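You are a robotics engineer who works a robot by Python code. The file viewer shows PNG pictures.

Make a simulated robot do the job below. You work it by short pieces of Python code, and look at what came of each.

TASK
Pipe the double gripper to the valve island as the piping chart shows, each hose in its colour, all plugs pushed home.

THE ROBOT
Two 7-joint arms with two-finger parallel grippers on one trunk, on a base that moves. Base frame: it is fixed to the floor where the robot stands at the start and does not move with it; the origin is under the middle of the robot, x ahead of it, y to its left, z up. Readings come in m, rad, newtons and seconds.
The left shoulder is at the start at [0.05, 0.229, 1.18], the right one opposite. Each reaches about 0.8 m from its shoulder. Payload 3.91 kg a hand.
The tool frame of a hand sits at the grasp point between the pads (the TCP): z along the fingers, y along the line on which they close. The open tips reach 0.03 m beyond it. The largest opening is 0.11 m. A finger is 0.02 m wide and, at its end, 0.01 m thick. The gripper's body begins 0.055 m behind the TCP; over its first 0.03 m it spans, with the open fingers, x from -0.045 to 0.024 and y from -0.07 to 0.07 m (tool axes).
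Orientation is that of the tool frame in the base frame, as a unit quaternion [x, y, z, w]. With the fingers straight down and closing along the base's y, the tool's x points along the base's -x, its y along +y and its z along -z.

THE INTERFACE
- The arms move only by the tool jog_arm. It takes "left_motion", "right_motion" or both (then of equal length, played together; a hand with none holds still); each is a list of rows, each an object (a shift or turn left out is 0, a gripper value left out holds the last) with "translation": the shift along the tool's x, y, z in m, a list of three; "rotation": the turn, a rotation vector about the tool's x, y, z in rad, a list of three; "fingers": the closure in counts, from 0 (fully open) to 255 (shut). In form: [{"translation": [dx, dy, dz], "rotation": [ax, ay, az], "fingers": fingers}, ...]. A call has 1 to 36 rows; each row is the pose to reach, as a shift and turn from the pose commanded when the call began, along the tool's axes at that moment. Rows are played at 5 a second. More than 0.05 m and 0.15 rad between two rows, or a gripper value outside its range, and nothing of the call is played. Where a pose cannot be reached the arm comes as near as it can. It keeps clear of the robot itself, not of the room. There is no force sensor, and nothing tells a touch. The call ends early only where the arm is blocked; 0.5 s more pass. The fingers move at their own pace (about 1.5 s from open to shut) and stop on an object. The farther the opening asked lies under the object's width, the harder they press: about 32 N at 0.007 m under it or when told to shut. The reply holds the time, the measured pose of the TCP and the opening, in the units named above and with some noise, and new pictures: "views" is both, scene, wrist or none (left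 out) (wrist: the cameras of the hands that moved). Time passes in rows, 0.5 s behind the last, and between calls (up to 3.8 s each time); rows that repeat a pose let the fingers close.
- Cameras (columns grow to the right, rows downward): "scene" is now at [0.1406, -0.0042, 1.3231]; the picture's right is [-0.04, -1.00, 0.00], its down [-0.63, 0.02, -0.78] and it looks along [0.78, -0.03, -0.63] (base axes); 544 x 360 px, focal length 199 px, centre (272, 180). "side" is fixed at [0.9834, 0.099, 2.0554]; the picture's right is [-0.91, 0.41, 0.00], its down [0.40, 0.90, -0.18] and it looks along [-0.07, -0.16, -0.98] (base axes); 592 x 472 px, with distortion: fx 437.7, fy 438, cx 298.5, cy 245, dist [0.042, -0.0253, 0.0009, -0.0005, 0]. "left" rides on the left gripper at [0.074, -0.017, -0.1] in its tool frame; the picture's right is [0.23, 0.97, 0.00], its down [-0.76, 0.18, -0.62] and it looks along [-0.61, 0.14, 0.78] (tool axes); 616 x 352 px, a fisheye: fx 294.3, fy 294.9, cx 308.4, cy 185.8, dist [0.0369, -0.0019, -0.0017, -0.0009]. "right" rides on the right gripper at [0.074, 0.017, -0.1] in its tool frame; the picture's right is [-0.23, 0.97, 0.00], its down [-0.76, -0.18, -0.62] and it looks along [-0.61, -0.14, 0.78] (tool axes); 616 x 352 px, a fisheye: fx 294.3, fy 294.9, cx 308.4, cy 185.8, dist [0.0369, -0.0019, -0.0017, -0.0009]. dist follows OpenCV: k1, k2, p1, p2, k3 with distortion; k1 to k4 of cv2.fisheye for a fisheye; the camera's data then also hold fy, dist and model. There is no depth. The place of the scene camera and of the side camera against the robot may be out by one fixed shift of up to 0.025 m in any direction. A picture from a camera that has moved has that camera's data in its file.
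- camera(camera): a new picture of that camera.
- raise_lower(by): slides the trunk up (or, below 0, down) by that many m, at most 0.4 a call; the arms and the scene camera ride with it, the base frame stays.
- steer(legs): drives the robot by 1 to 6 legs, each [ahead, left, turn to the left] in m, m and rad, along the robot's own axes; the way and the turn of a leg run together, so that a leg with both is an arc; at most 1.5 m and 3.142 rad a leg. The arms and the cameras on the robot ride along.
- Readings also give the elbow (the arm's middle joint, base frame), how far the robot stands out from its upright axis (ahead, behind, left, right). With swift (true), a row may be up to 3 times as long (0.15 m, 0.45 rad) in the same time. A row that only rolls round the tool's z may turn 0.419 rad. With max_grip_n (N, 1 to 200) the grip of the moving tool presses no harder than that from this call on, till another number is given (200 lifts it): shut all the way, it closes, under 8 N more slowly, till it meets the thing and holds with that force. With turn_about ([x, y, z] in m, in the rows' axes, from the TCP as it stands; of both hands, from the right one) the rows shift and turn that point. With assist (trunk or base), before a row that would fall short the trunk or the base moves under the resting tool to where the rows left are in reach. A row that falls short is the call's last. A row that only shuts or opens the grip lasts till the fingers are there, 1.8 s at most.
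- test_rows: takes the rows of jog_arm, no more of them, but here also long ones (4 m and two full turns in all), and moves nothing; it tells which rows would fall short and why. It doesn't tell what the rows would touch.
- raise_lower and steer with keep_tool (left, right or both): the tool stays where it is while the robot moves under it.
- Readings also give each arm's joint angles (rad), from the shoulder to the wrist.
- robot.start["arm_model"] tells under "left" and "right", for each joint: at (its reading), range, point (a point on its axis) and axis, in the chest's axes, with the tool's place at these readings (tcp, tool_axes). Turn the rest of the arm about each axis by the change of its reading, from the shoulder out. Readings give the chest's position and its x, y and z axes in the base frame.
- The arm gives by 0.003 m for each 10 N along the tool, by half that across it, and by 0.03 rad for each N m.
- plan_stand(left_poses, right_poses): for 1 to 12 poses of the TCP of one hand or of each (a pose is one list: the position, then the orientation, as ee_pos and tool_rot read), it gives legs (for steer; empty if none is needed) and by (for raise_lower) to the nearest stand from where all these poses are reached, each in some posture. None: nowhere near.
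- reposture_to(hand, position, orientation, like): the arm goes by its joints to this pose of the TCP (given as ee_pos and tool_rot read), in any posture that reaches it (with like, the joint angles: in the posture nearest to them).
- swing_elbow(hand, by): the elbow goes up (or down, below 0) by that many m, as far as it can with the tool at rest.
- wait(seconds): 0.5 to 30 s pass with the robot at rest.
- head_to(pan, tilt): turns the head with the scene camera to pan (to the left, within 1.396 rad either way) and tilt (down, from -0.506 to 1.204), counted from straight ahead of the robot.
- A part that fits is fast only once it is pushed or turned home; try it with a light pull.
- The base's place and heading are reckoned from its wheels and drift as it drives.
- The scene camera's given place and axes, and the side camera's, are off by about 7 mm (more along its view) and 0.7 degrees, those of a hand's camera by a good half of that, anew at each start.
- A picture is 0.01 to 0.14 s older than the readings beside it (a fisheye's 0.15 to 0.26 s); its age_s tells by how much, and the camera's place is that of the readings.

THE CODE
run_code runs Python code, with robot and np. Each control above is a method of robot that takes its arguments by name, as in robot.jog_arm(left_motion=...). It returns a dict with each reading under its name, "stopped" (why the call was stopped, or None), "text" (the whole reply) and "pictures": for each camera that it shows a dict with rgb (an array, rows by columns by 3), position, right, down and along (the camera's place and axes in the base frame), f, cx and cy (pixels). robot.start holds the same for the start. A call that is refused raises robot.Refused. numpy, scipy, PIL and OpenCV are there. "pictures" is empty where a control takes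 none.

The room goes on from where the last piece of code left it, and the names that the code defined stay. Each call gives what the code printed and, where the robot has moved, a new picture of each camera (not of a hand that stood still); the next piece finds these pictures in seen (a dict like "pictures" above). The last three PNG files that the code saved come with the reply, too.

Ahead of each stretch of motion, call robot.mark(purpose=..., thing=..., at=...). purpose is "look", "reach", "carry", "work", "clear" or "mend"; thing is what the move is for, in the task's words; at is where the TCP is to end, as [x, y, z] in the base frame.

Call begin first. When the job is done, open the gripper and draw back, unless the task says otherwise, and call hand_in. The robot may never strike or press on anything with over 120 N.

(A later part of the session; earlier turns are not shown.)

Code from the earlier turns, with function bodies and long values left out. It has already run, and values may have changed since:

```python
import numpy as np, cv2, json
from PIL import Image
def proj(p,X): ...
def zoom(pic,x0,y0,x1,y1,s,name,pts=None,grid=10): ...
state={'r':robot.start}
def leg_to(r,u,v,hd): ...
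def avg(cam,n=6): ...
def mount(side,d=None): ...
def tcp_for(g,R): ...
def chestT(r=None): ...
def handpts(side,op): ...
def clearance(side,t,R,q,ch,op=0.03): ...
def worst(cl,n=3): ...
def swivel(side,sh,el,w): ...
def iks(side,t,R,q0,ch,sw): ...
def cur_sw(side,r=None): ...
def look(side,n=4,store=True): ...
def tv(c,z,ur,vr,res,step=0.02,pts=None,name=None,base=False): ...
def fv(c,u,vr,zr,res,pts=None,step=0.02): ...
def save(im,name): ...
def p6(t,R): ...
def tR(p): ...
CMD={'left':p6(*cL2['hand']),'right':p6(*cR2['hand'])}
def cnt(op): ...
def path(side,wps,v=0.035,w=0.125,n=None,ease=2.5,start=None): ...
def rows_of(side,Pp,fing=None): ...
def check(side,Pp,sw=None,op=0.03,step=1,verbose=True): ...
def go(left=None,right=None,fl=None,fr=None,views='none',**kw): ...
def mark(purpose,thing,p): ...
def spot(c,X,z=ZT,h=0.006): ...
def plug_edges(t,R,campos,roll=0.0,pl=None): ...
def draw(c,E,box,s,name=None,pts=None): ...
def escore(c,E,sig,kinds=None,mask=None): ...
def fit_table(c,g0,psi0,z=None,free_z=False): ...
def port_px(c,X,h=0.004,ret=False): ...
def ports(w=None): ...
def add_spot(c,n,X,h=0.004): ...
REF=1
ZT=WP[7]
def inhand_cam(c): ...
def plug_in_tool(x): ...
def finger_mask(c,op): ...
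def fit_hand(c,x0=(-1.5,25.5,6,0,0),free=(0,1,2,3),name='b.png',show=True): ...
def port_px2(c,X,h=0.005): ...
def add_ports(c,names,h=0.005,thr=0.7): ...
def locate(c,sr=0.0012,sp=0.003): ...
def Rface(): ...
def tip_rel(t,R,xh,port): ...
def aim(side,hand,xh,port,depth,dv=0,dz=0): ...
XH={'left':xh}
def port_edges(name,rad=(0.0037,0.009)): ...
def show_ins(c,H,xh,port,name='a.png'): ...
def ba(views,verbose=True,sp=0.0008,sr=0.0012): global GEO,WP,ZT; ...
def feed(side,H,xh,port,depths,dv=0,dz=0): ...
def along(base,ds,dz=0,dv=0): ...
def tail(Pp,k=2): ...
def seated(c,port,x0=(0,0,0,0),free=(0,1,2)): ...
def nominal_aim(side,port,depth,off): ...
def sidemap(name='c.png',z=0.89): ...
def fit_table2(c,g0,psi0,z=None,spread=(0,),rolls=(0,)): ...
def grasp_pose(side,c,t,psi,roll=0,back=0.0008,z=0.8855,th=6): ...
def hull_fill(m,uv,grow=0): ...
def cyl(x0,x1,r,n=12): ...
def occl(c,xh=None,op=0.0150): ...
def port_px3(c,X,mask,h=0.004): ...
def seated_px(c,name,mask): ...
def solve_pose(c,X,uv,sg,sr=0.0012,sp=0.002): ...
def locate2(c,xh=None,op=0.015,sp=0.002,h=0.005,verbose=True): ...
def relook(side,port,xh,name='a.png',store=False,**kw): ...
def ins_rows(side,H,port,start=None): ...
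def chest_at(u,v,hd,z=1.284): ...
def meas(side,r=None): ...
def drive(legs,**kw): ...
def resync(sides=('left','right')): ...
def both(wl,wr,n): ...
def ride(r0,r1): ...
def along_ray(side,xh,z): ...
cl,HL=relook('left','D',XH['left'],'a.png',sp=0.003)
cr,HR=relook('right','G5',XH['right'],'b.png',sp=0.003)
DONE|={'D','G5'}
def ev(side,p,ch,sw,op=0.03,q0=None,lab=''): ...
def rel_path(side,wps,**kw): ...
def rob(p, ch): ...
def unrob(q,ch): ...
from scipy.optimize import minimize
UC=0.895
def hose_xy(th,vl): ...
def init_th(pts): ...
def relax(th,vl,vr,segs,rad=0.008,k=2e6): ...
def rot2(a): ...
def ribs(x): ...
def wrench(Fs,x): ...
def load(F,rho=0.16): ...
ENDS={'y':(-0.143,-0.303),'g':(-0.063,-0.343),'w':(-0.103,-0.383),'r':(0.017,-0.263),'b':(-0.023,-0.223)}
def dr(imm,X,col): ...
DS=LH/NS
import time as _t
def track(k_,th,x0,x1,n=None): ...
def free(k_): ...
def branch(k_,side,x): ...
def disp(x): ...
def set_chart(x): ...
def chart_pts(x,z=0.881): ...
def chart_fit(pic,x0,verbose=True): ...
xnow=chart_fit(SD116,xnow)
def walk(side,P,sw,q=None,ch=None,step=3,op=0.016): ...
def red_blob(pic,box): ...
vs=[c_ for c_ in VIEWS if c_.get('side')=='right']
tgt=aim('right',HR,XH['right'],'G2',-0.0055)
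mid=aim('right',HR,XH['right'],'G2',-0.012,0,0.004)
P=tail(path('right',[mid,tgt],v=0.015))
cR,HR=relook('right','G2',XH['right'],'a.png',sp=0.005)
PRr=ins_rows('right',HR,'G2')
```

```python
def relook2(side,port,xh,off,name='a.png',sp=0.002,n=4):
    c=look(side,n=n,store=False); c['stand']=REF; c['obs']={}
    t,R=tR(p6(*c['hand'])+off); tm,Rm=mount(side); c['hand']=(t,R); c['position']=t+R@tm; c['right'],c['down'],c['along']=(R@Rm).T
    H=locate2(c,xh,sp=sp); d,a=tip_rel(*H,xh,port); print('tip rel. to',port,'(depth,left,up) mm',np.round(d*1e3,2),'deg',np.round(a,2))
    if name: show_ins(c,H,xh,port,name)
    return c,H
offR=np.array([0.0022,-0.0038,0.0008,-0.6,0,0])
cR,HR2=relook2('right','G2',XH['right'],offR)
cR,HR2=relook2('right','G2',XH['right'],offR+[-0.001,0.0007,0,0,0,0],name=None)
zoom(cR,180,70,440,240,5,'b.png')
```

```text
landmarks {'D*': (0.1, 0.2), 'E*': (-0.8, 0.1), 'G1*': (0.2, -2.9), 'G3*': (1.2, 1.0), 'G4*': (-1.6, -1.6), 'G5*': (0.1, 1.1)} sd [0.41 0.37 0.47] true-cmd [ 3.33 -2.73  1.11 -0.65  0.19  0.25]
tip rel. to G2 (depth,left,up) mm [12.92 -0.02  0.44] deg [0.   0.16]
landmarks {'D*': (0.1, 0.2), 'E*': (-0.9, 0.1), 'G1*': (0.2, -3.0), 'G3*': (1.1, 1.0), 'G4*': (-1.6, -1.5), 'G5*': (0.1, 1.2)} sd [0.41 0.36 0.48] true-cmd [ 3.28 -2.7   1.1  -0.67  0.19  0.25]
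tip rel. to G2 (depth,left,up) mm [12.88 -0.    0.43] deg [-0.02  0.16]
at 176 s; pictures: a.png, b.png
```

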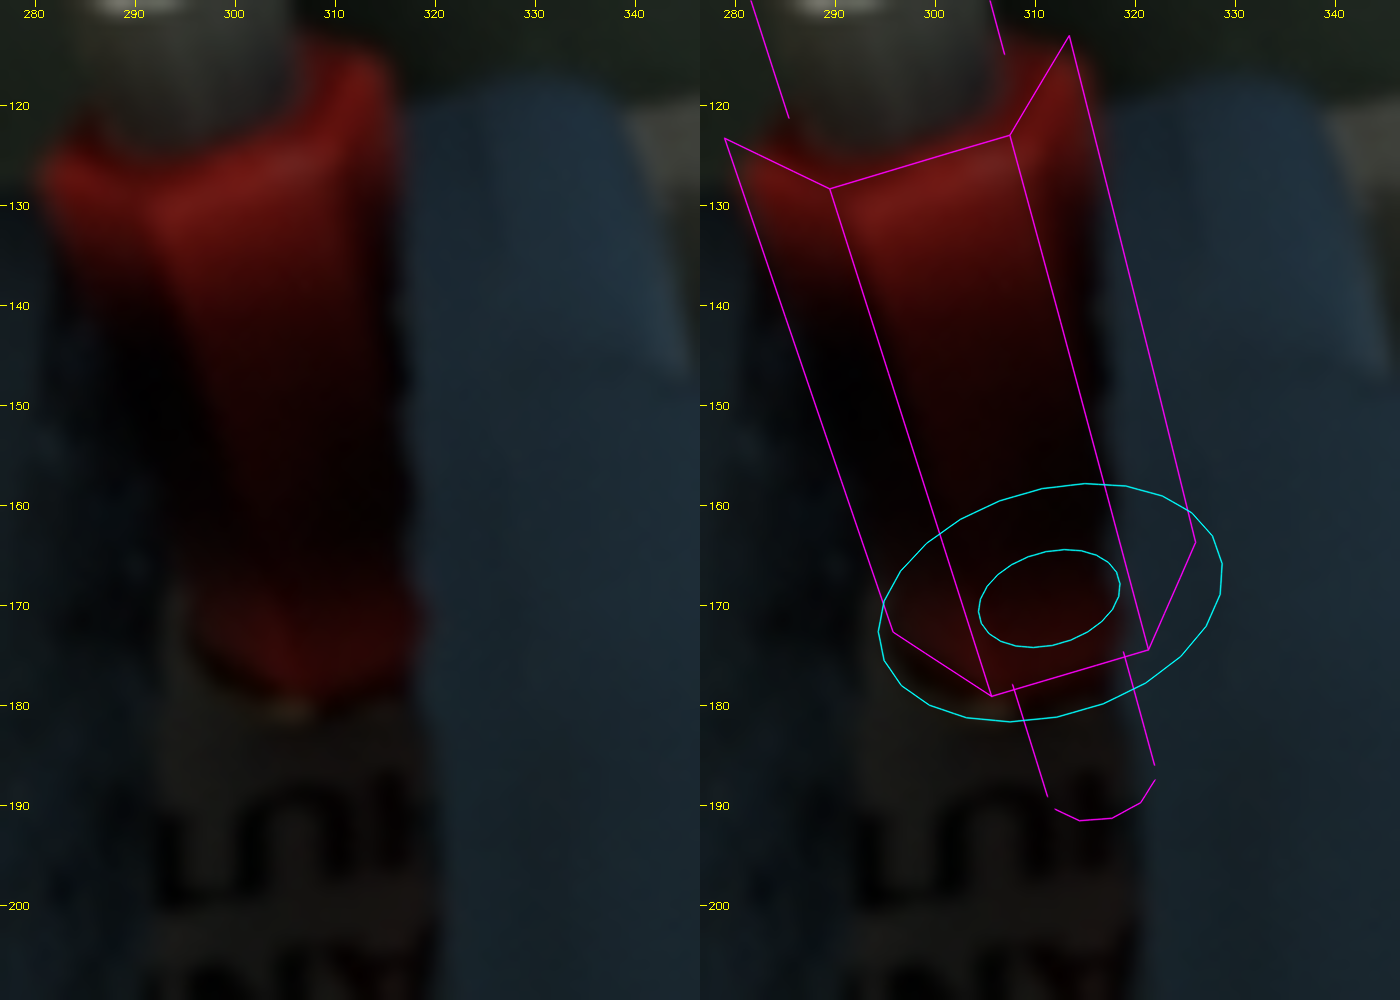

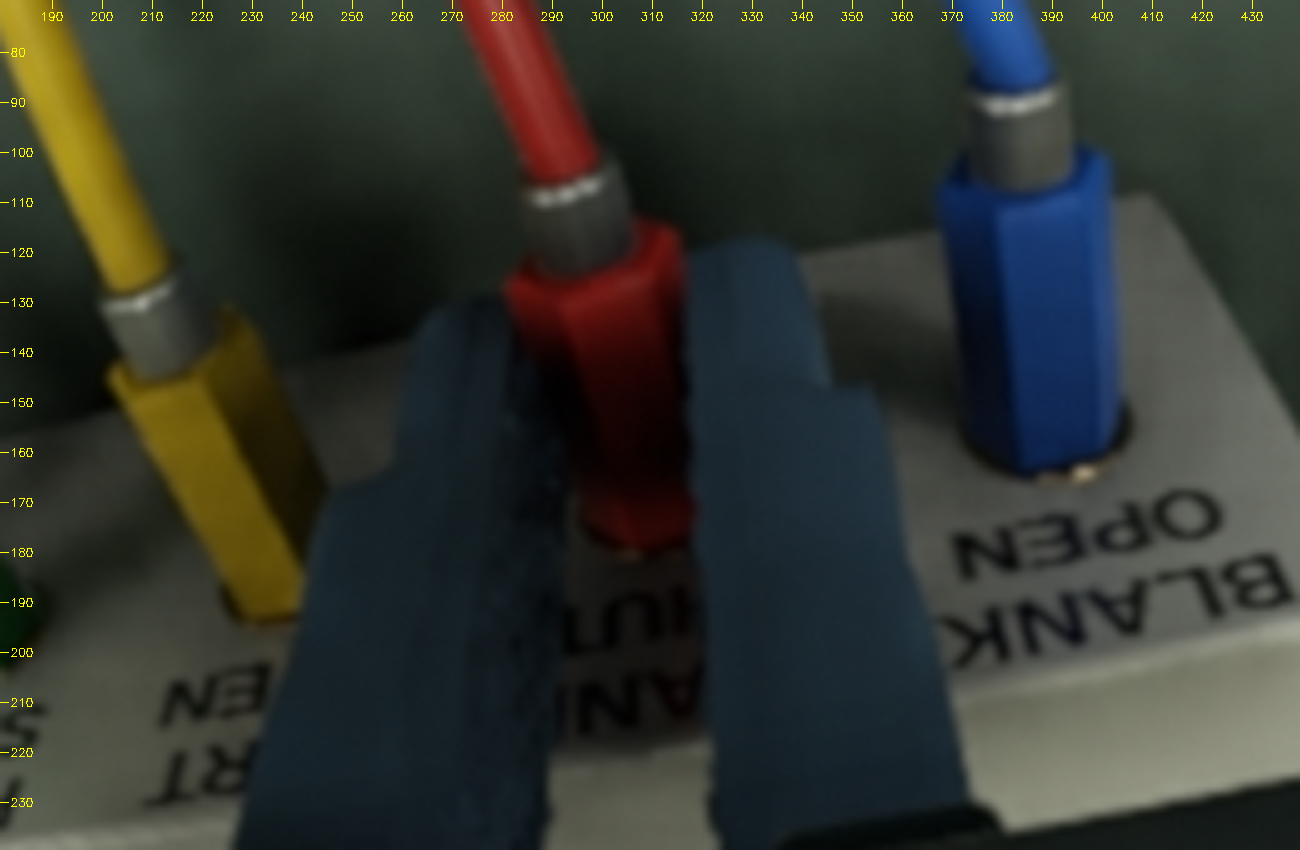

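```python
DONE.add('G2')
def relax(th,vl,vr,segs,rad=0.005,k=1e6):
    out={}
    def E(th):
        X=hose_xy(th,vl); a=np.r_[np.pi,th,2*np.pi]; d=np.diff(a); w=np.ones(len(d)); w[0]=w[-1]=2
        e=0.5*np.sum(w*d*d)/DS; g=(w*d)[:-1]/DS-(w*d)[1:]/DS
        G=np.zeros_like(X); r_=X[-1]-[UC,vr]; e+=0.5*k*r_@r_; G[-1]+=k*r_; Fs=[]
        for j,(A_,B_) in enumerate(segs):
            if j<2:
                S_=X[1:]-X[:-1]; t=np.clip(np.sum((A_-X[:-1])*S_,1)/DS**2,0,1); Y=X[:-1]+t[:,None]*S_; D_=Y-A_; n=np.linalg.norm(D_,axis=1); i=n.argmin(); pen=rad-n[i]
                if pen>0:
                    gg=-k*pen*D_[i]/n[i]; e+=0.5*k*pen**2; G[i]+=gg*(1-t[i]); G[i+1]+=gg*t[i]; Fs.append((A_[None],gg[None]))
                A_=A_+(B_-A_)*0.06
            t=np.clip((X-A_)@(B_-A_)/((B_-A_)@(B_-A_)),0,1); D_=X-(A_+t[:,None]*(B_-A_)); n=np.linalg.norm(D_,axis=1); pen=np.maximum(rad-n,0)
            e+=0.5*k*np.sum(pen**2); gg=-k*(pen/np.maximum(n,1e-9))[:,None]*D_; G+=gg; Fs.append((X,gg))
        C=np.cumsum(G[::-1],0)[::-1][1:]; g=g+DS*(-np.sin(th)*C[:,0]+np.cos(th)*C[:,1]); out['F']=Fs
        return e,g
    for it in range(25):
        so=minimize(E,th,jac=True,method='L-BFGS-B',bounds=[(x-0.02,x+0.02) for x in th],options=dict(maxiter=150,maxcor=30)); dd=np.abs(so.x-th).max(); th=so.x
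        if dd<0.005: break
    E(th); return th,out['F']
def track(k_,th,x0,x1,n=None):
    n=n or int(np.ceil(max(np.linalg.norm((x1-x0)[:2])+abs(x1[2]-x0[2])*0.0026,0.003)/0.003))
    for f in np.linspace(0,1,n+1)[1:]:
        x=x0+(x1-x0)*f; th,Fs=relax(th,*ENDS[k_],ribs(x))
    return th,wrench(Fs,x1)
t0=_t.time(); ST={}; 
for k_,s_ in(('y','R'),('y','L'),('g','R'),('w','R'),('r','L')): ST[k_+s_],F=branch(k_,s_,np.array([-0.04,0.01,14.])); print(k_,s_,np.round(F))
xc=np.array([-0.04,0.01,14.])
def loads(x):
    Fb={k_:track(k_[0],ST[k_],xc,np.array(x,float))[1] for k_ in ST}; b_=Fb['gR']+Fb['wR']
    print(x,'disp',np.round(disp(np.array(x,float)),3),'yL',round(load(b_+Fb['yL'])),'yL+r',round(load(b_+Fb['yL']+Fb['rL'])),'yR+r',round(load(b_+Fb['yR']+Fb['rL'])),'y+g',round(load(Fb['yL']+Fb['gR'])),{k_:int(np.linalg.norm(F[:2])) for k_,F in Fb.items()},round(_t.time()-t0))
for x in([-0.0675,-0.013,14],[-0.002,0.001,0.2],[-0.03,0.02,10],[-0.03,0.02,15],[-0.035,0.012,15],[-0.035,0.015,20],[-0.036,0.005,15],[-0.028,0.027,18],[-0.038,0.008,18]): loads(x)
```

```text
y R [-47. 113.  13.]
y L [-225. -179.   14.]
g R [-151.  128.   27.]
w R [-100.   74.   15.]
r L [-123. -116.    7.]
[-0.0675, -0.013, 14] disp [0.069 0.077 0.07 ] yL 524 yL+r 568 yR+r 574 y+g 395 {'yR': 129, 'yL': 214, 'gR': 185, 'wR': 114, 'rL': 59} 7
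[-0.002, 0.001, 0.2] disp [0.002 0.002 0.002] yL 1174 yL+r 1382 yR+r 1566 y+g 752 {'yR': 427, 'yL': 450, 'gR': 358, 'wR': 362, 'rL': 341} 11
[-0.03, 0.02, 10] disp [0.036 0.03  0.034] yL 687 yL+r 852 yR+r 708 y+g 520 {'yR': 139, 'yL': 329, 'gR': 230, 'wR': 150, 'rL': 218} 12
[-0.03, 0.02, 15] disp [0.036 0.03  0.033] yL 618 yL+r 796 yR+r 574 y+g 496 {'yR': 103, 'yL': 313, 'gR': 198, 'wR': 121, 'rL': 203} 13
[-0.035, 0.012, 15] disp [0.037 0.037 0.036] yL 605 yL+r 751 yR+r 598 y+g 474 {'yR': 117, 'yL': 296, 'gR': 200, 'wR': 121, 'rL': 180} 13
[-0.035, 0.015, 20] disp [0.038 0.038 0.035] yL 544 yL+r 710 yR+r 469 y+g 446 {'yR': 80, 'yL': 283, 'gR': 164, 'wR': 118, 'rL': 171} 14
[-0.036, 0.005, 15] disp [0.036 0.041 0.036] yL 607 yL+r 731 yR+r 642 y+g 462 {'yR': 134, 'yL': 286, 'gR': 207, 'wR': 134, 'rL': 166} 15
[-0.028, 0.027, 18] disp [0.039 0.027 0.034] yL 580 yL+r 783 yR+r 483 y+g 475 {'yR': 66, 'yL': 312, 'gR': 171, 'wR': 148, 'rL': 208} 16
[-0.038, 0.008, 18] disp [0.039 0.043 0.038] yL 560 yL+r 697 yR+r 537 y+g 448 {'yR': 105, 'yL': 277, 'gR': 182, 'wR': 106, 'rL': 159} 16
at 176 s; pictures: none, as the robot has not moved
```

```python
b=CMD['right'].copy(); b[0]+=0.002
P=np.vstack([[b]*3,path('right',[b+[0,0,0.035,0,0,0],b+[-0.015,0,0.07,0,0,0],[0.875,-0.285,1.12,-10,2,-4],[0.85,-0.32,1.25,-23,0,-12]],start=b,v=0.04)])
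check('right',P,op=0.028)
c0=chestT()
for f in(0,.33,.66,1):
    ch=chest_at(0.327+0.003*f-0.1*f*(1-f),-0.451+0.241*f,46.75*(1-f),1.281); ev('right',unrob(rob(P[-1],c0),ch),ch,70,lab='R'); ev('left',unrob(rob(CMD['left'],c0),ch),ch,90,lab='L')
mark('clear','red hose plug in BLANK SHUT',P[-1]); r=go(right=P,fr=cnt(0.028))
r0=state['r']; leg=leg_to(r0,0.33,-0.205,0.0); print(leg)
```

```text
right rows 15 sw 67 ikerr 0.0000 fing-gripper 0.007, body-gripper 0.027, j6-gripper 0.030, wrist-gripper 0.032 q [ 2.33  0.72 -2.17  1.44 -0.99  1.81 -1.36]
R [  0.851  -0.319   1.249 -23.005   0.    -12.   ] sw 70 e 0.0000 fing-chart 0.163, fing-gripper 0.175, upper-chart 0.177 q [ 2.29  0.74 -2.1   1.44 -1.02  1.84 -1.34]
L [  0.185   0.137   1.039 121.108   6.      0.   ] sw 90 e 0.0000 cam-chart 0.407, upper-chart 0.439, fing-chart 0.449 q [ 1.89  1.71 -1.94  1.94  1.41 -1.53  1.55]
R [  0.847  -0.384   1.249 -38.432   0.    -12.   ] sw 70 e 0.0000 fing-chart 0.150, fing-gripper 0.175, upper-chart 0.208 q [ 2.29  0.74 -2.1   1.44 -1.02  1.84 -1.34]
L [  0.326   0.234   1.039 105.681   6.      0.   ] sw 90 e 0.0000 cam-chart 0.370, upper-chart 0.397, body-chart 0.423 q [ 1.89  1.71 -1.94  1.94  1.41 -1.53  1.55]
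R [  0.824  -0.448   1.249 -53.86    0.    -12.   ] sw 70 e 0.0000 fing-chart 0.128, fing-gripper 0.190, body-chart 0.202 q [ 2.29  0.74 -2.1   1.44 -1.02  1.84 -1.34]
L [ 0.486  0.286  1.039 90.253  6.     0.   ] sw 90 e 0.0000 cam-chart 0.333, upper-chart 0.349, j6-chart 0.386 q [ 1.89  1.71 -1.94  1.94  1.41 -1.53  1.55]
R [  0.785  -0.501   1.249 -69.755   0.    -12.   ] sw 70 e 0.0000 fing-chart 0.111, body-chart 0.192, wrist-chart 0.206 q [ 2.29  0.74 -2.1   1.44 -1.02  1.84 -1.34]
L [ 0.661  0.297  1.039 74.358  6.     0.   ] sw 90 e 0.0000 upper-chart 0.298, cam-chart 0.304, body-valve 0.343 q [ 1.89  1.71 -1.94  1.94  1.41 -1.53  1.55]
right t 179.2 cmd [  0.85  -0.32   1.25 -23.     0.   -12.  ] err mm/deg [ 0.7  1.3  0.5  0.1  0.2 -0.1] open 0.0284 sw 74 elb [ 0.808 -0.569  1.42 ]
chest z 1.2814
[0.10148569597389835, 0.22951820715560353, -0.8160206734209356]
at 179 s; pictures: scene, right, side
```

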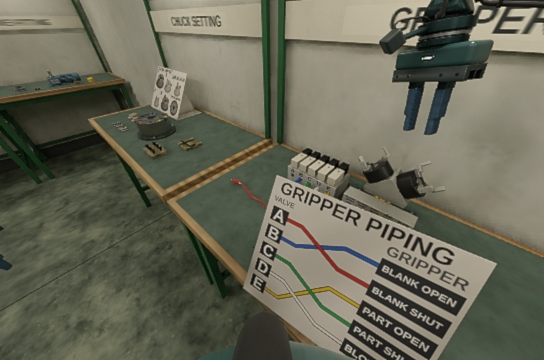

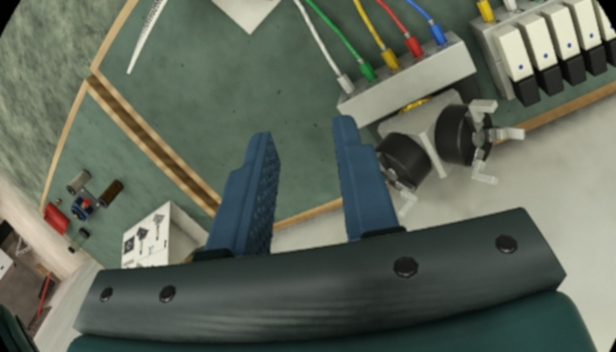

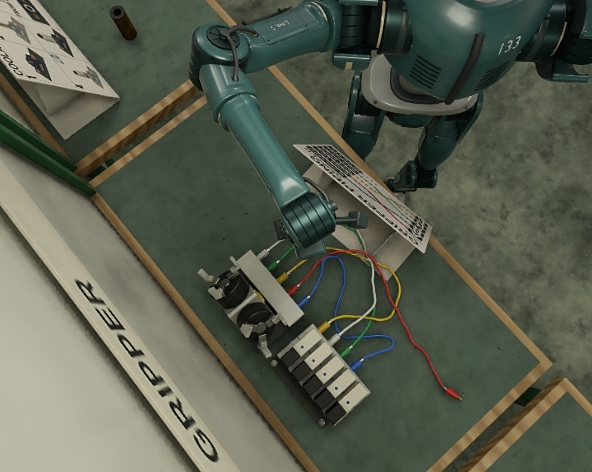

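```python
mark('reach','red hose plug',[0.661,0.297,1.04,74,6,0])
r1=drive([leg]); ride(r0,r1)
cL=look('left',store=False); print(np.round(p6(*cL['hand']),4))
SDn=avg('side',6); xnow=chart_fit(SDn,xnow)
A_=tv(cL,ZT,(0.5,0.9),(0.1,0.45),0.0005,0.02); B_=tv(SDn,ZT,(0.5,0.9),(0.1,0.45),0.0005,0.02,base=True)
Image.fromarray(np.hstack([A_,B_])).save('a.png')
```

```text
t 181.9 None chest [ 0.3257 -0.2048  1.2802] hd 0.23
left ridden [ 0.6531  0.3038  1.04   74.5885  6.      0.    ] meas-ridden [ 1.5 -1.2  4.3 -0.1  0.1 -0.1]
right ridden [  0.7805  -0.4938   1.25   -69.5242   0.     -12.    ] meas-ridden [ 2.   1.4  0.7  0.2  0.2 -0.1]
[ 0.6547  0.3033  1.0444 74.619   5.9309 -0.2729]
chart shift mm [-67.7 -13.1] turn 14.19 n 104 disp [0.069 0.077 0.07 ]
at 182 s; pictures: scene, right, left, side, a.png
```

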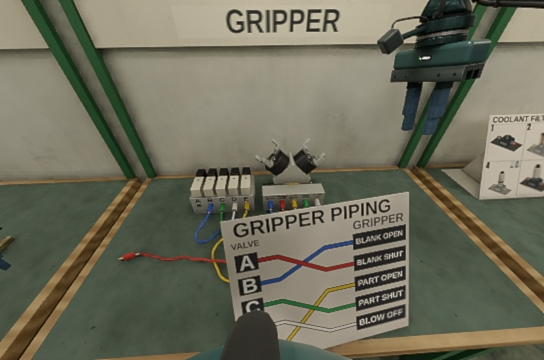

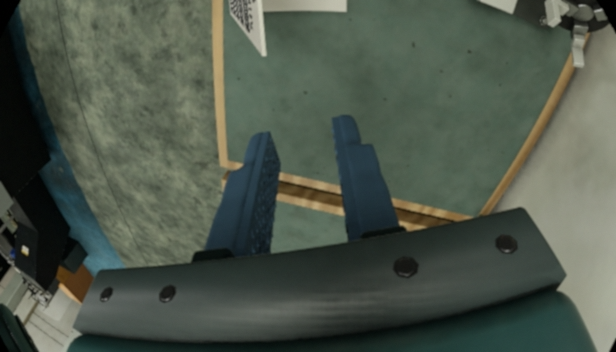

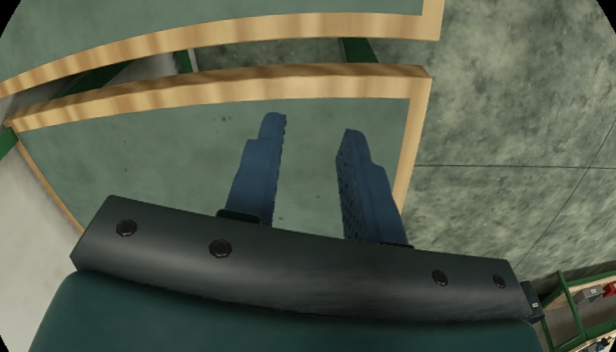

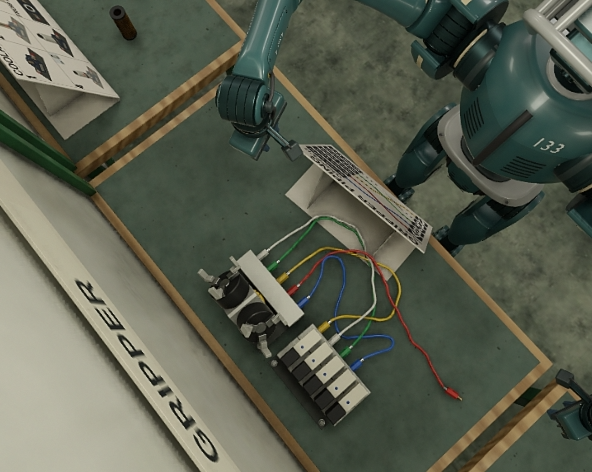

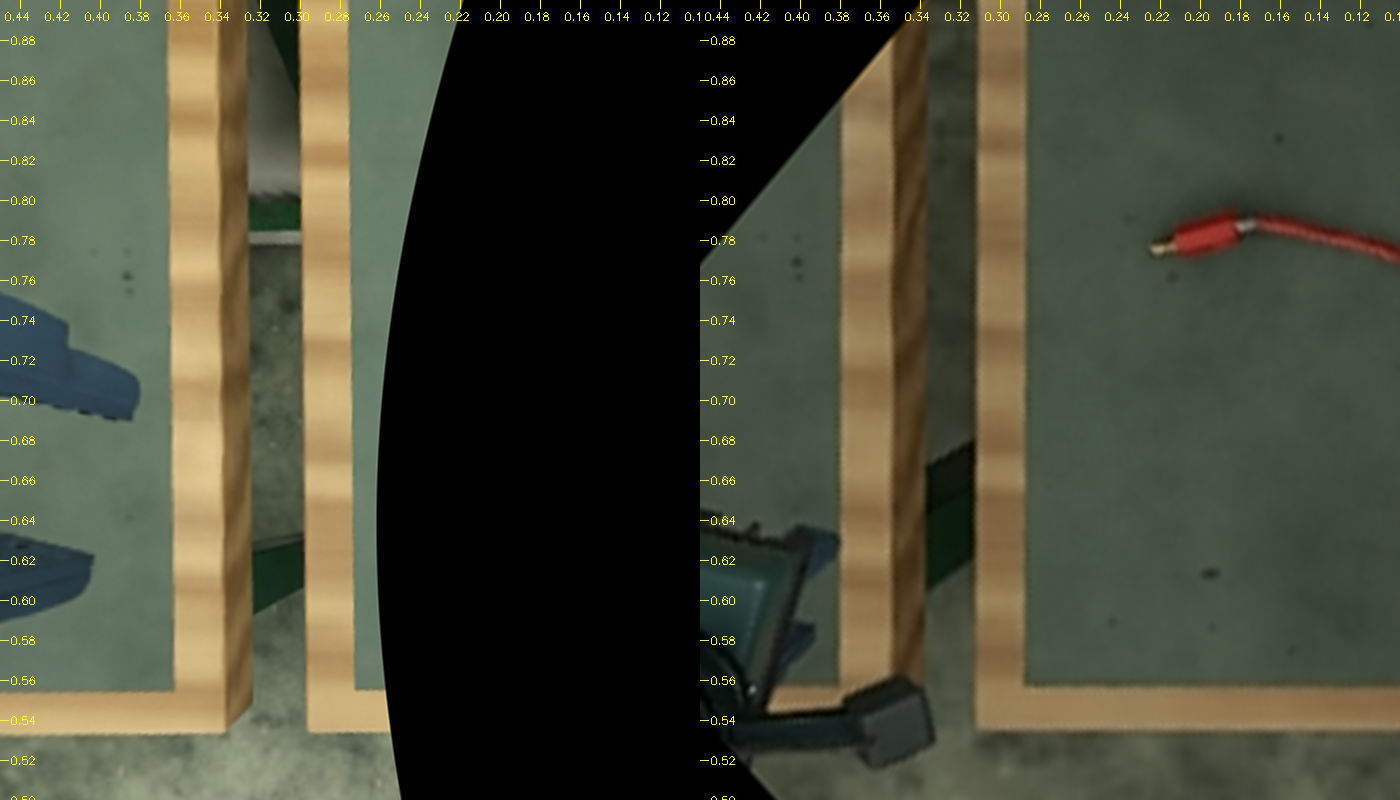

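```python
Ph=np.array([0.781,0.181,0.936,107,6,0])
P=tail(path('left',[[0.74,0.22,0.995,96,6,0],Ph],v=0.038))
check('left',P); print(robot.test_rows(left_motion=rows_of('left',P))['text'])
mark('reach','red hose plug',Ph); r=go(left=P,fl=cnt(0.03))
cL=look('left',store=False); print(np.round(p6(*cL['hand']),4))
tP,psiP,E_,sc=fit_table2(cL,(0.781,0.183),107,spread=(0,-6,6),rolls=(0,15,30,45)); print(np.round(tP,4),psiP,sc)
uv=proj(cL,tP); draw(cL,E_,(uv[0]-50,uv[1]-55,uv[0]+50,uv[1]+55),7,'a.png')
```

```text
left rows 11 sw 90 ikerr 0.0000 cam-valve 0.129, body-valve 0.165, wrist-valve 0.176, fing-valve 0.185 q [ 1.13  1.08 -1.38  1.6   1.28 -1.45  2.4 ]
every row is in reach
left t 184.3 cmd [  0.781   0.181   0.936 107.      6.      0.   ] err mm/deg [ 1.9  0.3  2.7 -0.1 -0.2  0. ] open 0.0306 sw 74 elb [0.546 0.283 1.272]
chest z 1.285
[  0.7827   0.1809   0.939  106.9648   5.9958   0.0488]
[0.7807 0.181  0.8861] 109.60000104506801 129.23044236374463
at 184 s; pictures: scene, left, side, a.png
```

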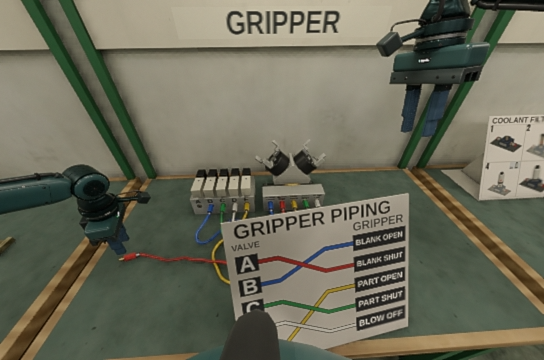

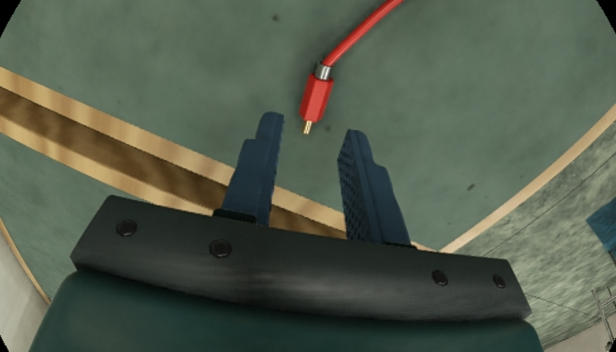

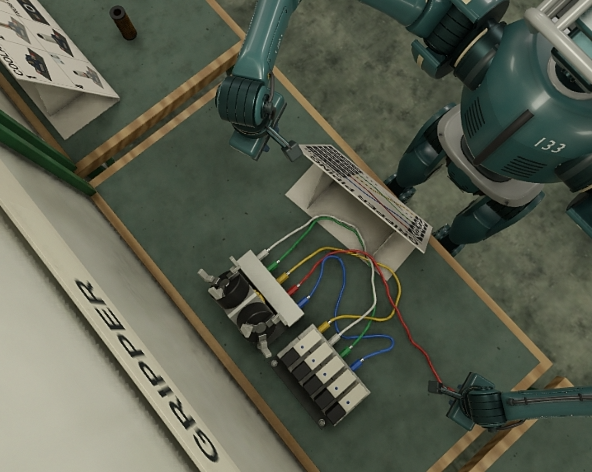

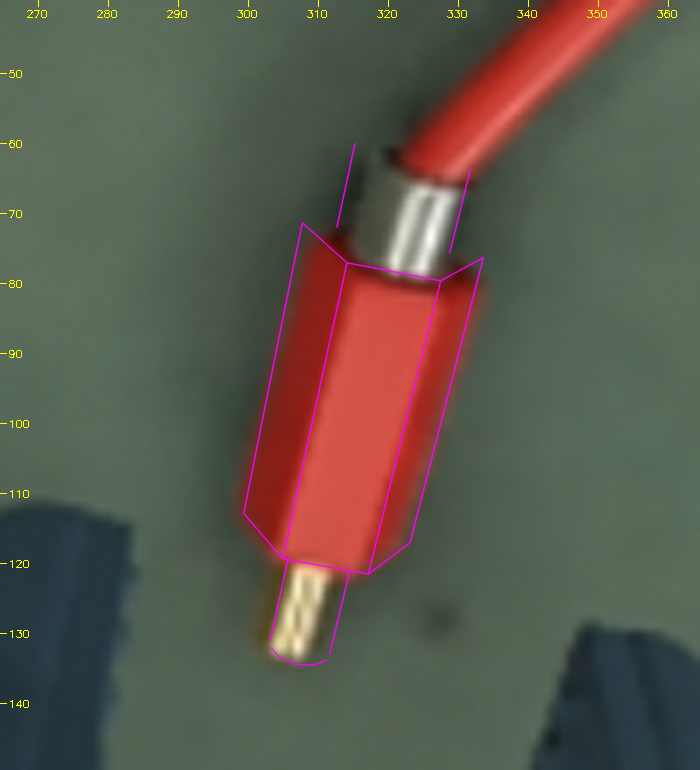

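```python
Pg=grasp_pose('left',cL,tP,psiP+0.5,z=0.8835); print(np.round(Pg,4))
Pd=path('left',[Pg],n=5)
pre=np.array([0.884,0.006,0.937,0.5,6,0])
Pc=tail(path('left',[Pg+[0.001,-0.002,0.022,-3,0,0],[0.81,0.165,0.935,80,6,0],[0.865,0.095,0.948,38,6,0],pre],start=Pg,v=0.035,w=0.135))
Pall=np.vstack([Pd,[Pg]*2,Pc]); print(len(Pall)); check('left',Pall,op=0.016); print(robot.test_rows(left_motion=rows_of('left',Pall))['text'])
mark('reach','red hose plug',Pg); r=go(left=np.vstack([Pd,[Pg]*2]),fl=[cnt(0.03)]*5+[255]*2)
if 0.0135<r['left_opening']<0.0165:
    mark('carry','red hose plug to valve A',pre); r=go(left=Pc)
    cL=look('left',store=False); xl=fit_hand(cL,(-0.8,26.8,6,0.15,0),free=(0,),name='b.png'); fit_hand(cL,xl,free=(0,1),show=False)
    zoom(cL,150,40,480,260,4,'a.png',pts=proj(cL,ports()[:5]))
```

```text
[  0.7793   0.1803   0.8835 110.1      6.       0.    ]
26
left rows 26 sw 74 ikerr 0.0000 body-valve 0.040, fing-valve 0.044, wrist-valve 0.066, cam-valve 0.106 q [ 1.51  0.58 -1.92  1.33  1.53 -1.11  0.79]
every row is in reach
left t 186.6 cmd [  0.7793   0.1803   0.8835 110.1      6.       0.    ] err mm/deg [ 2.3  0.3  3.7 -0.  -0.1 -0.1] open 0.0147 sw 70 elb [0.557 0.277 1.252]
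chest z 1.2855
left t 191.3 cmd [0.884 0.006 0.937 0.5   6.    0.   ] err mm/deg [ 2.2  0.5  4.6 -0.2  0.3  0. ] open 0.0147 sw 76 elb [0.644 0.184 1.261]
chest z 1.2858
in hand [ 0.56 26.8   6.    0.15  0.  ] score 66.1 tip [-28.28   0.15  29.83]
in hand [-0.72 28.29  6.    0.15  0.  ] score 66.8 tip [-29.56   0.15  31.32]
at 191 s; pictures: scene, left, side, b.png, a.png
```

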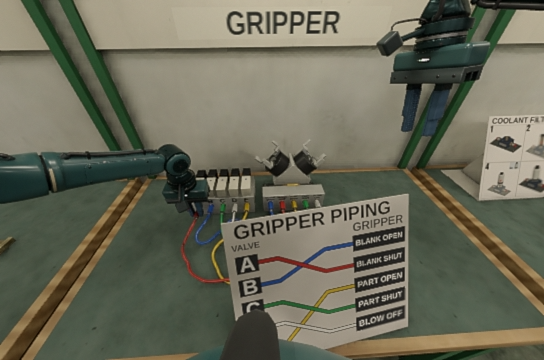

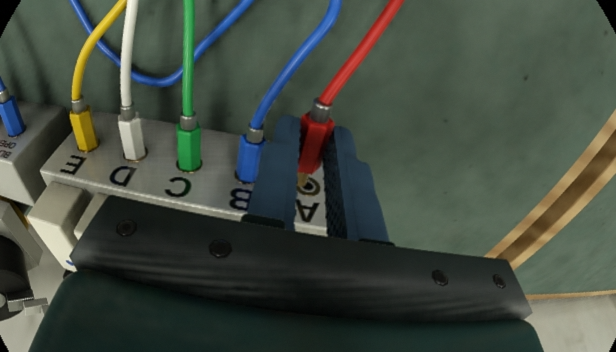

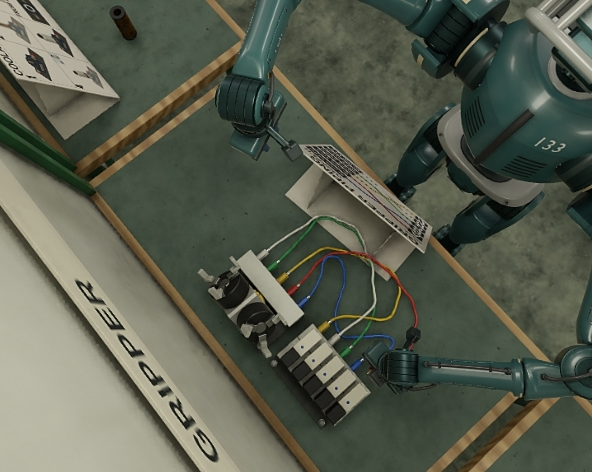

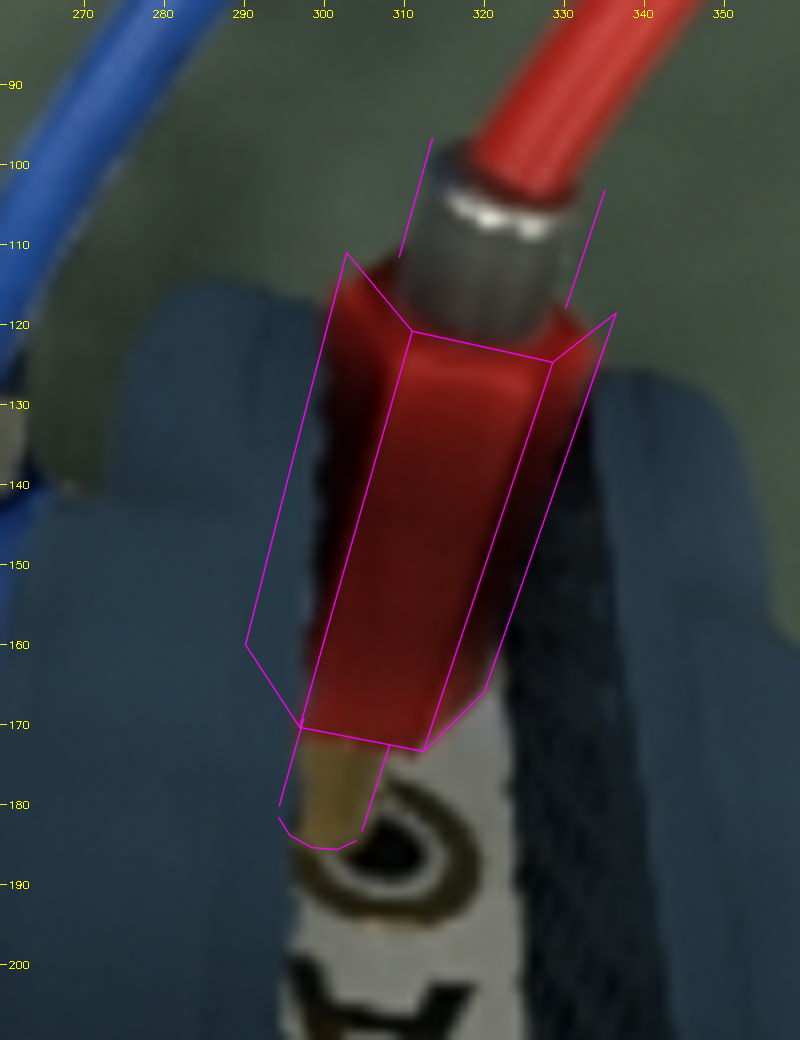

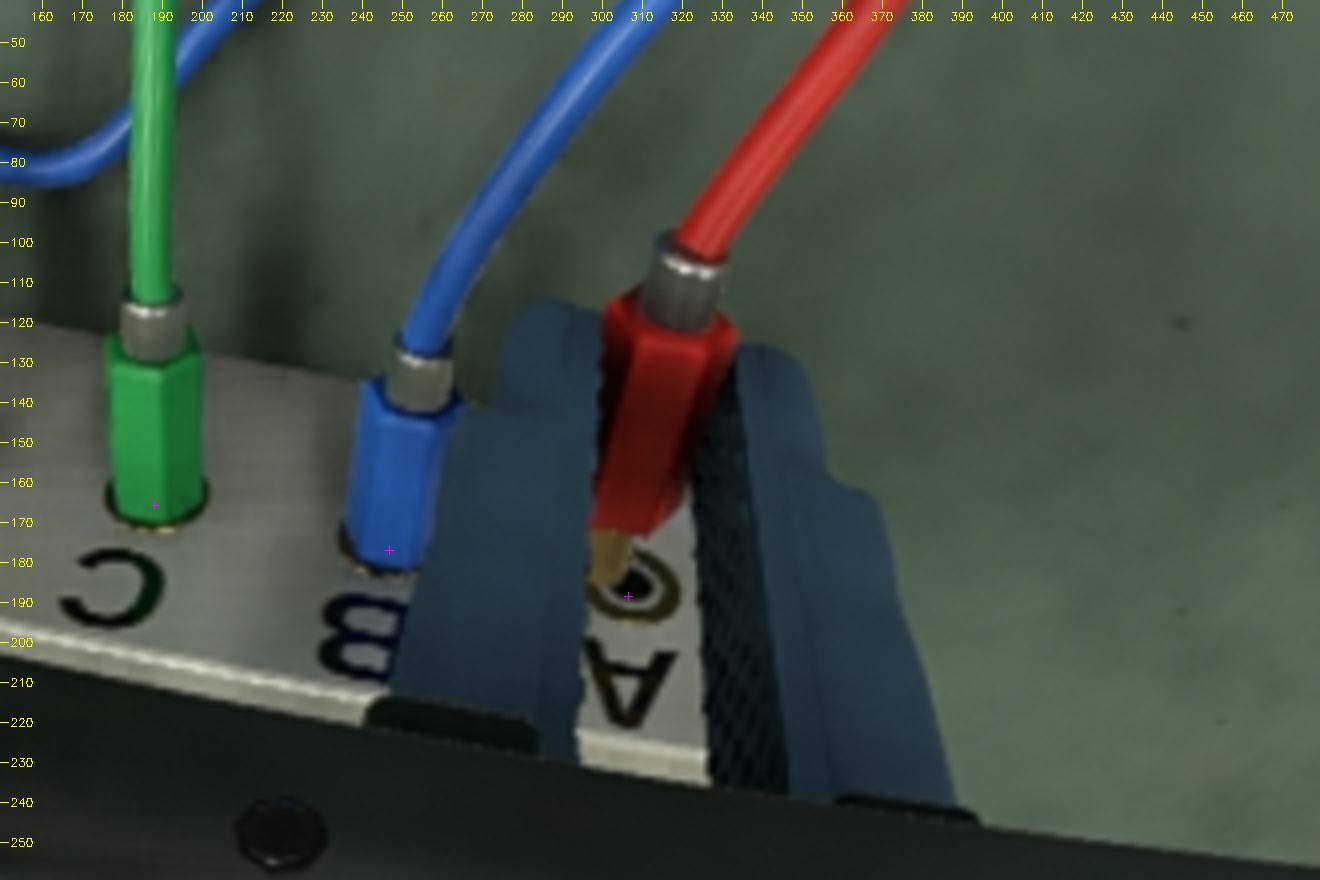

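```python
fit_hand(cl,[-0.05,27,6,0.2,0],free=(0,1),show=False) if cl.get('side')=='left' else None; print(cl.get('t'))
XH['left']=along_ray('left',xl,27.1); XH['left'][3]=0.1; print(XH['left'])
cL,HL=relook('left','A',XH['left'],None,sp=0.004)
offL=p6(*HL)-p6(*look('left',store=False)['hand']); print(np.round(offL,4))
tgt=aim('left',HL,XH['left'],'A',-0.0055); mid=aim('left',HL,XH['left'],'A',-0.012,0,0.004)
P=tail(path('left',[mid,tgt],v=0.015))
mark('carry','red hose plug to valve A',tgt); r=go(left=P)
cL,HL=relook2('left','A',XH['left'],offL)
```

```text
in hand [ 0.57 27.16  6.    0.2   0.  ] score 78.7 tip [-28.27   0.2   30.19]
107.7
[ 0.3894 27.1     6.      0.1     0.    ]
landmarks {'A~': (0.0, -0.0), 'C*': (-0.2, 0.3), 'D*': (0.2, 0.2), 'E*': (-0.1, -0.3)} sd [0.6  0.37 0.58] true-cmd [ 2.82  1.47  6.46  0.15  0.24 -0.02]
tip rel. to A (depth,left,up) mm [-22.45  -8.84  21.32] deg [0.17 0.24]
[ 0.0011  0.0002  0.0018  0.0185  0.0004 -0.0004]
left t 193.1 cmd [0.9009 0.0151 0.9158 0.3253 5.7553 0.0195] err mm/deg [ 1.8 -0.6  5.  -0.  -0.1  0.1] open 0.0147 sw 76 elb [0.647 0.171 1.246]
chest z 1.2858
landmarks {'A~': (0.1, -0.0), 'B*': (-0.9, -0.0), 'C*': (-0.2, 0.4), 'D*': (0.5, 0.0), 'E*': (0.0, -0.4)} sd [0.51 0.27 0.48] true-cmd [3.28 1.32 6.62 0.31 0.   0.02]
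tip rel. to A (depth,left,up) mm [-5.05 -0.07  0.04] deg [ 0.16 -0.24]
at 193 s; pictures: scene, left, side, a.png
```

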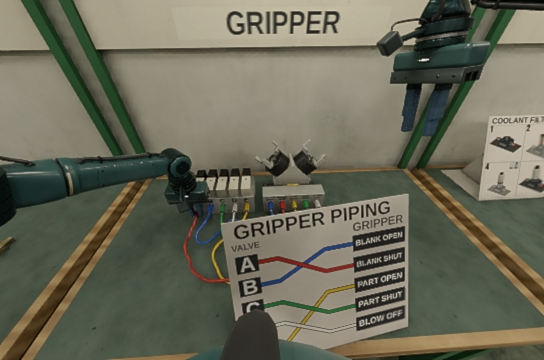

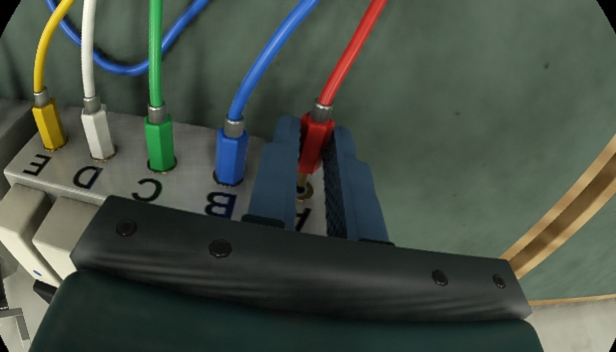

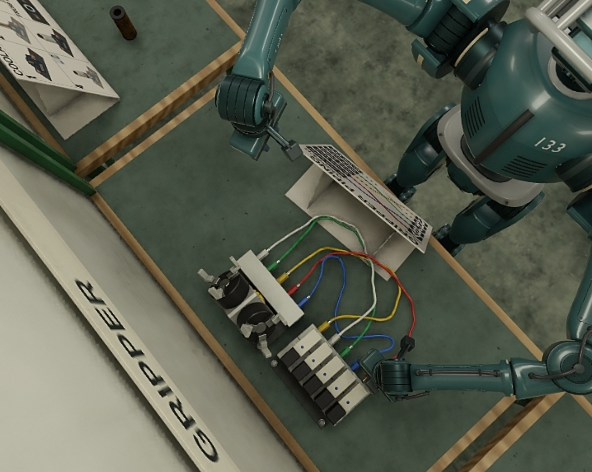

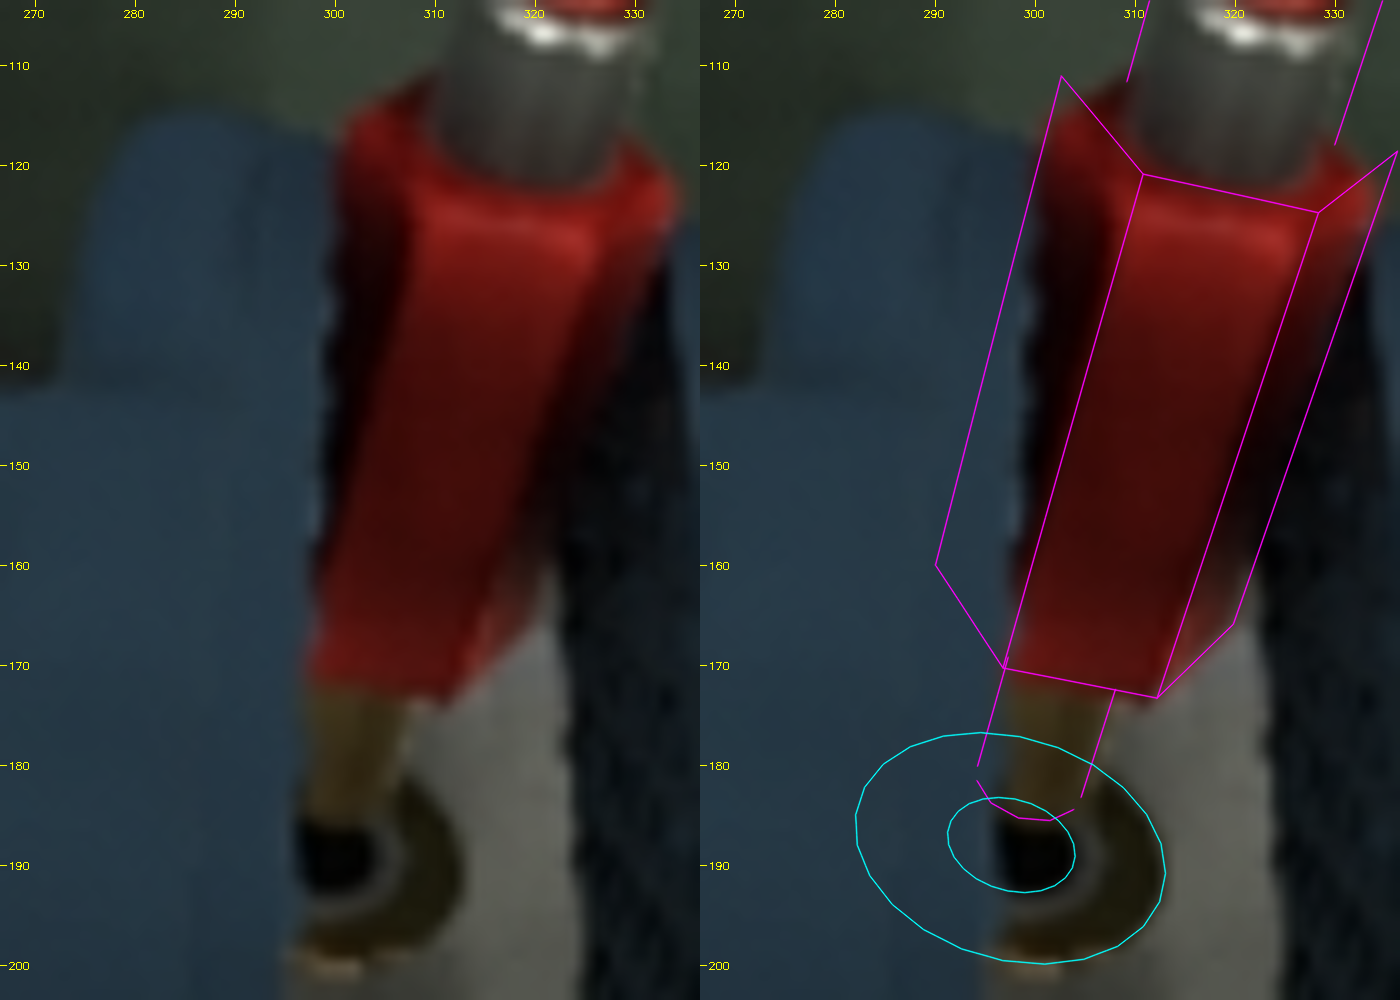

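```python
PLr=ins_rows('left',HL,'A')
mark('work','red hose plug into valve A',PLr[-1]); r=go(left=PLr)
cL,HL2=relook2('left','A',XH['left'],offL)
fit_hand(look('left',store=False),XH['left'],free=(0,),show=False)
zoom(cL,10,40,400,240,3.5,'b.png')
SDn=avg('side',6); xnow=chart_fit(SDn,xnow)
save(tv(SDn,0.89,(0.45,1.0),(-0.65,0.1),0.0006,0.05,base=True),'c.png')
```

```text
left t 196.2 cmd [ 0.9171  0.0154  0.9156  0.1631  5.9952 -0.0169] err mm/deg [ 3.3  0.7  6.  -0.2  0.6 -0. ] open 0.0147 sw 75 elb [0.655 0.158 1.245]
chest z 1.2834
landmarks {'B*': (-0.1, -0.2), 'C*': (-0.1, 0.3), 'D*': (0.4, 0.1), 'E*': (-0.1, -0.2)} sd [0.86 0.47 0.77] true-cmd [ 4.65  0.94  7.44 -0.16  0.46  0.03]
tip rel. to A (depth,left,up) mm [12.58 -0.64  1.05] deg [-0.47  0.45]
in hand [ 0.39 27.1   6.    0.1   0.  ] score 56.7 tip [-28.45   0.1   30.13]
chart shift mm [-67.6 -13. ] turn 14.12 n 104 disp [0.069 0.077 0.07 ]
at 196 s; pictures: scene, left, side, a.png, b.png, c.png
```

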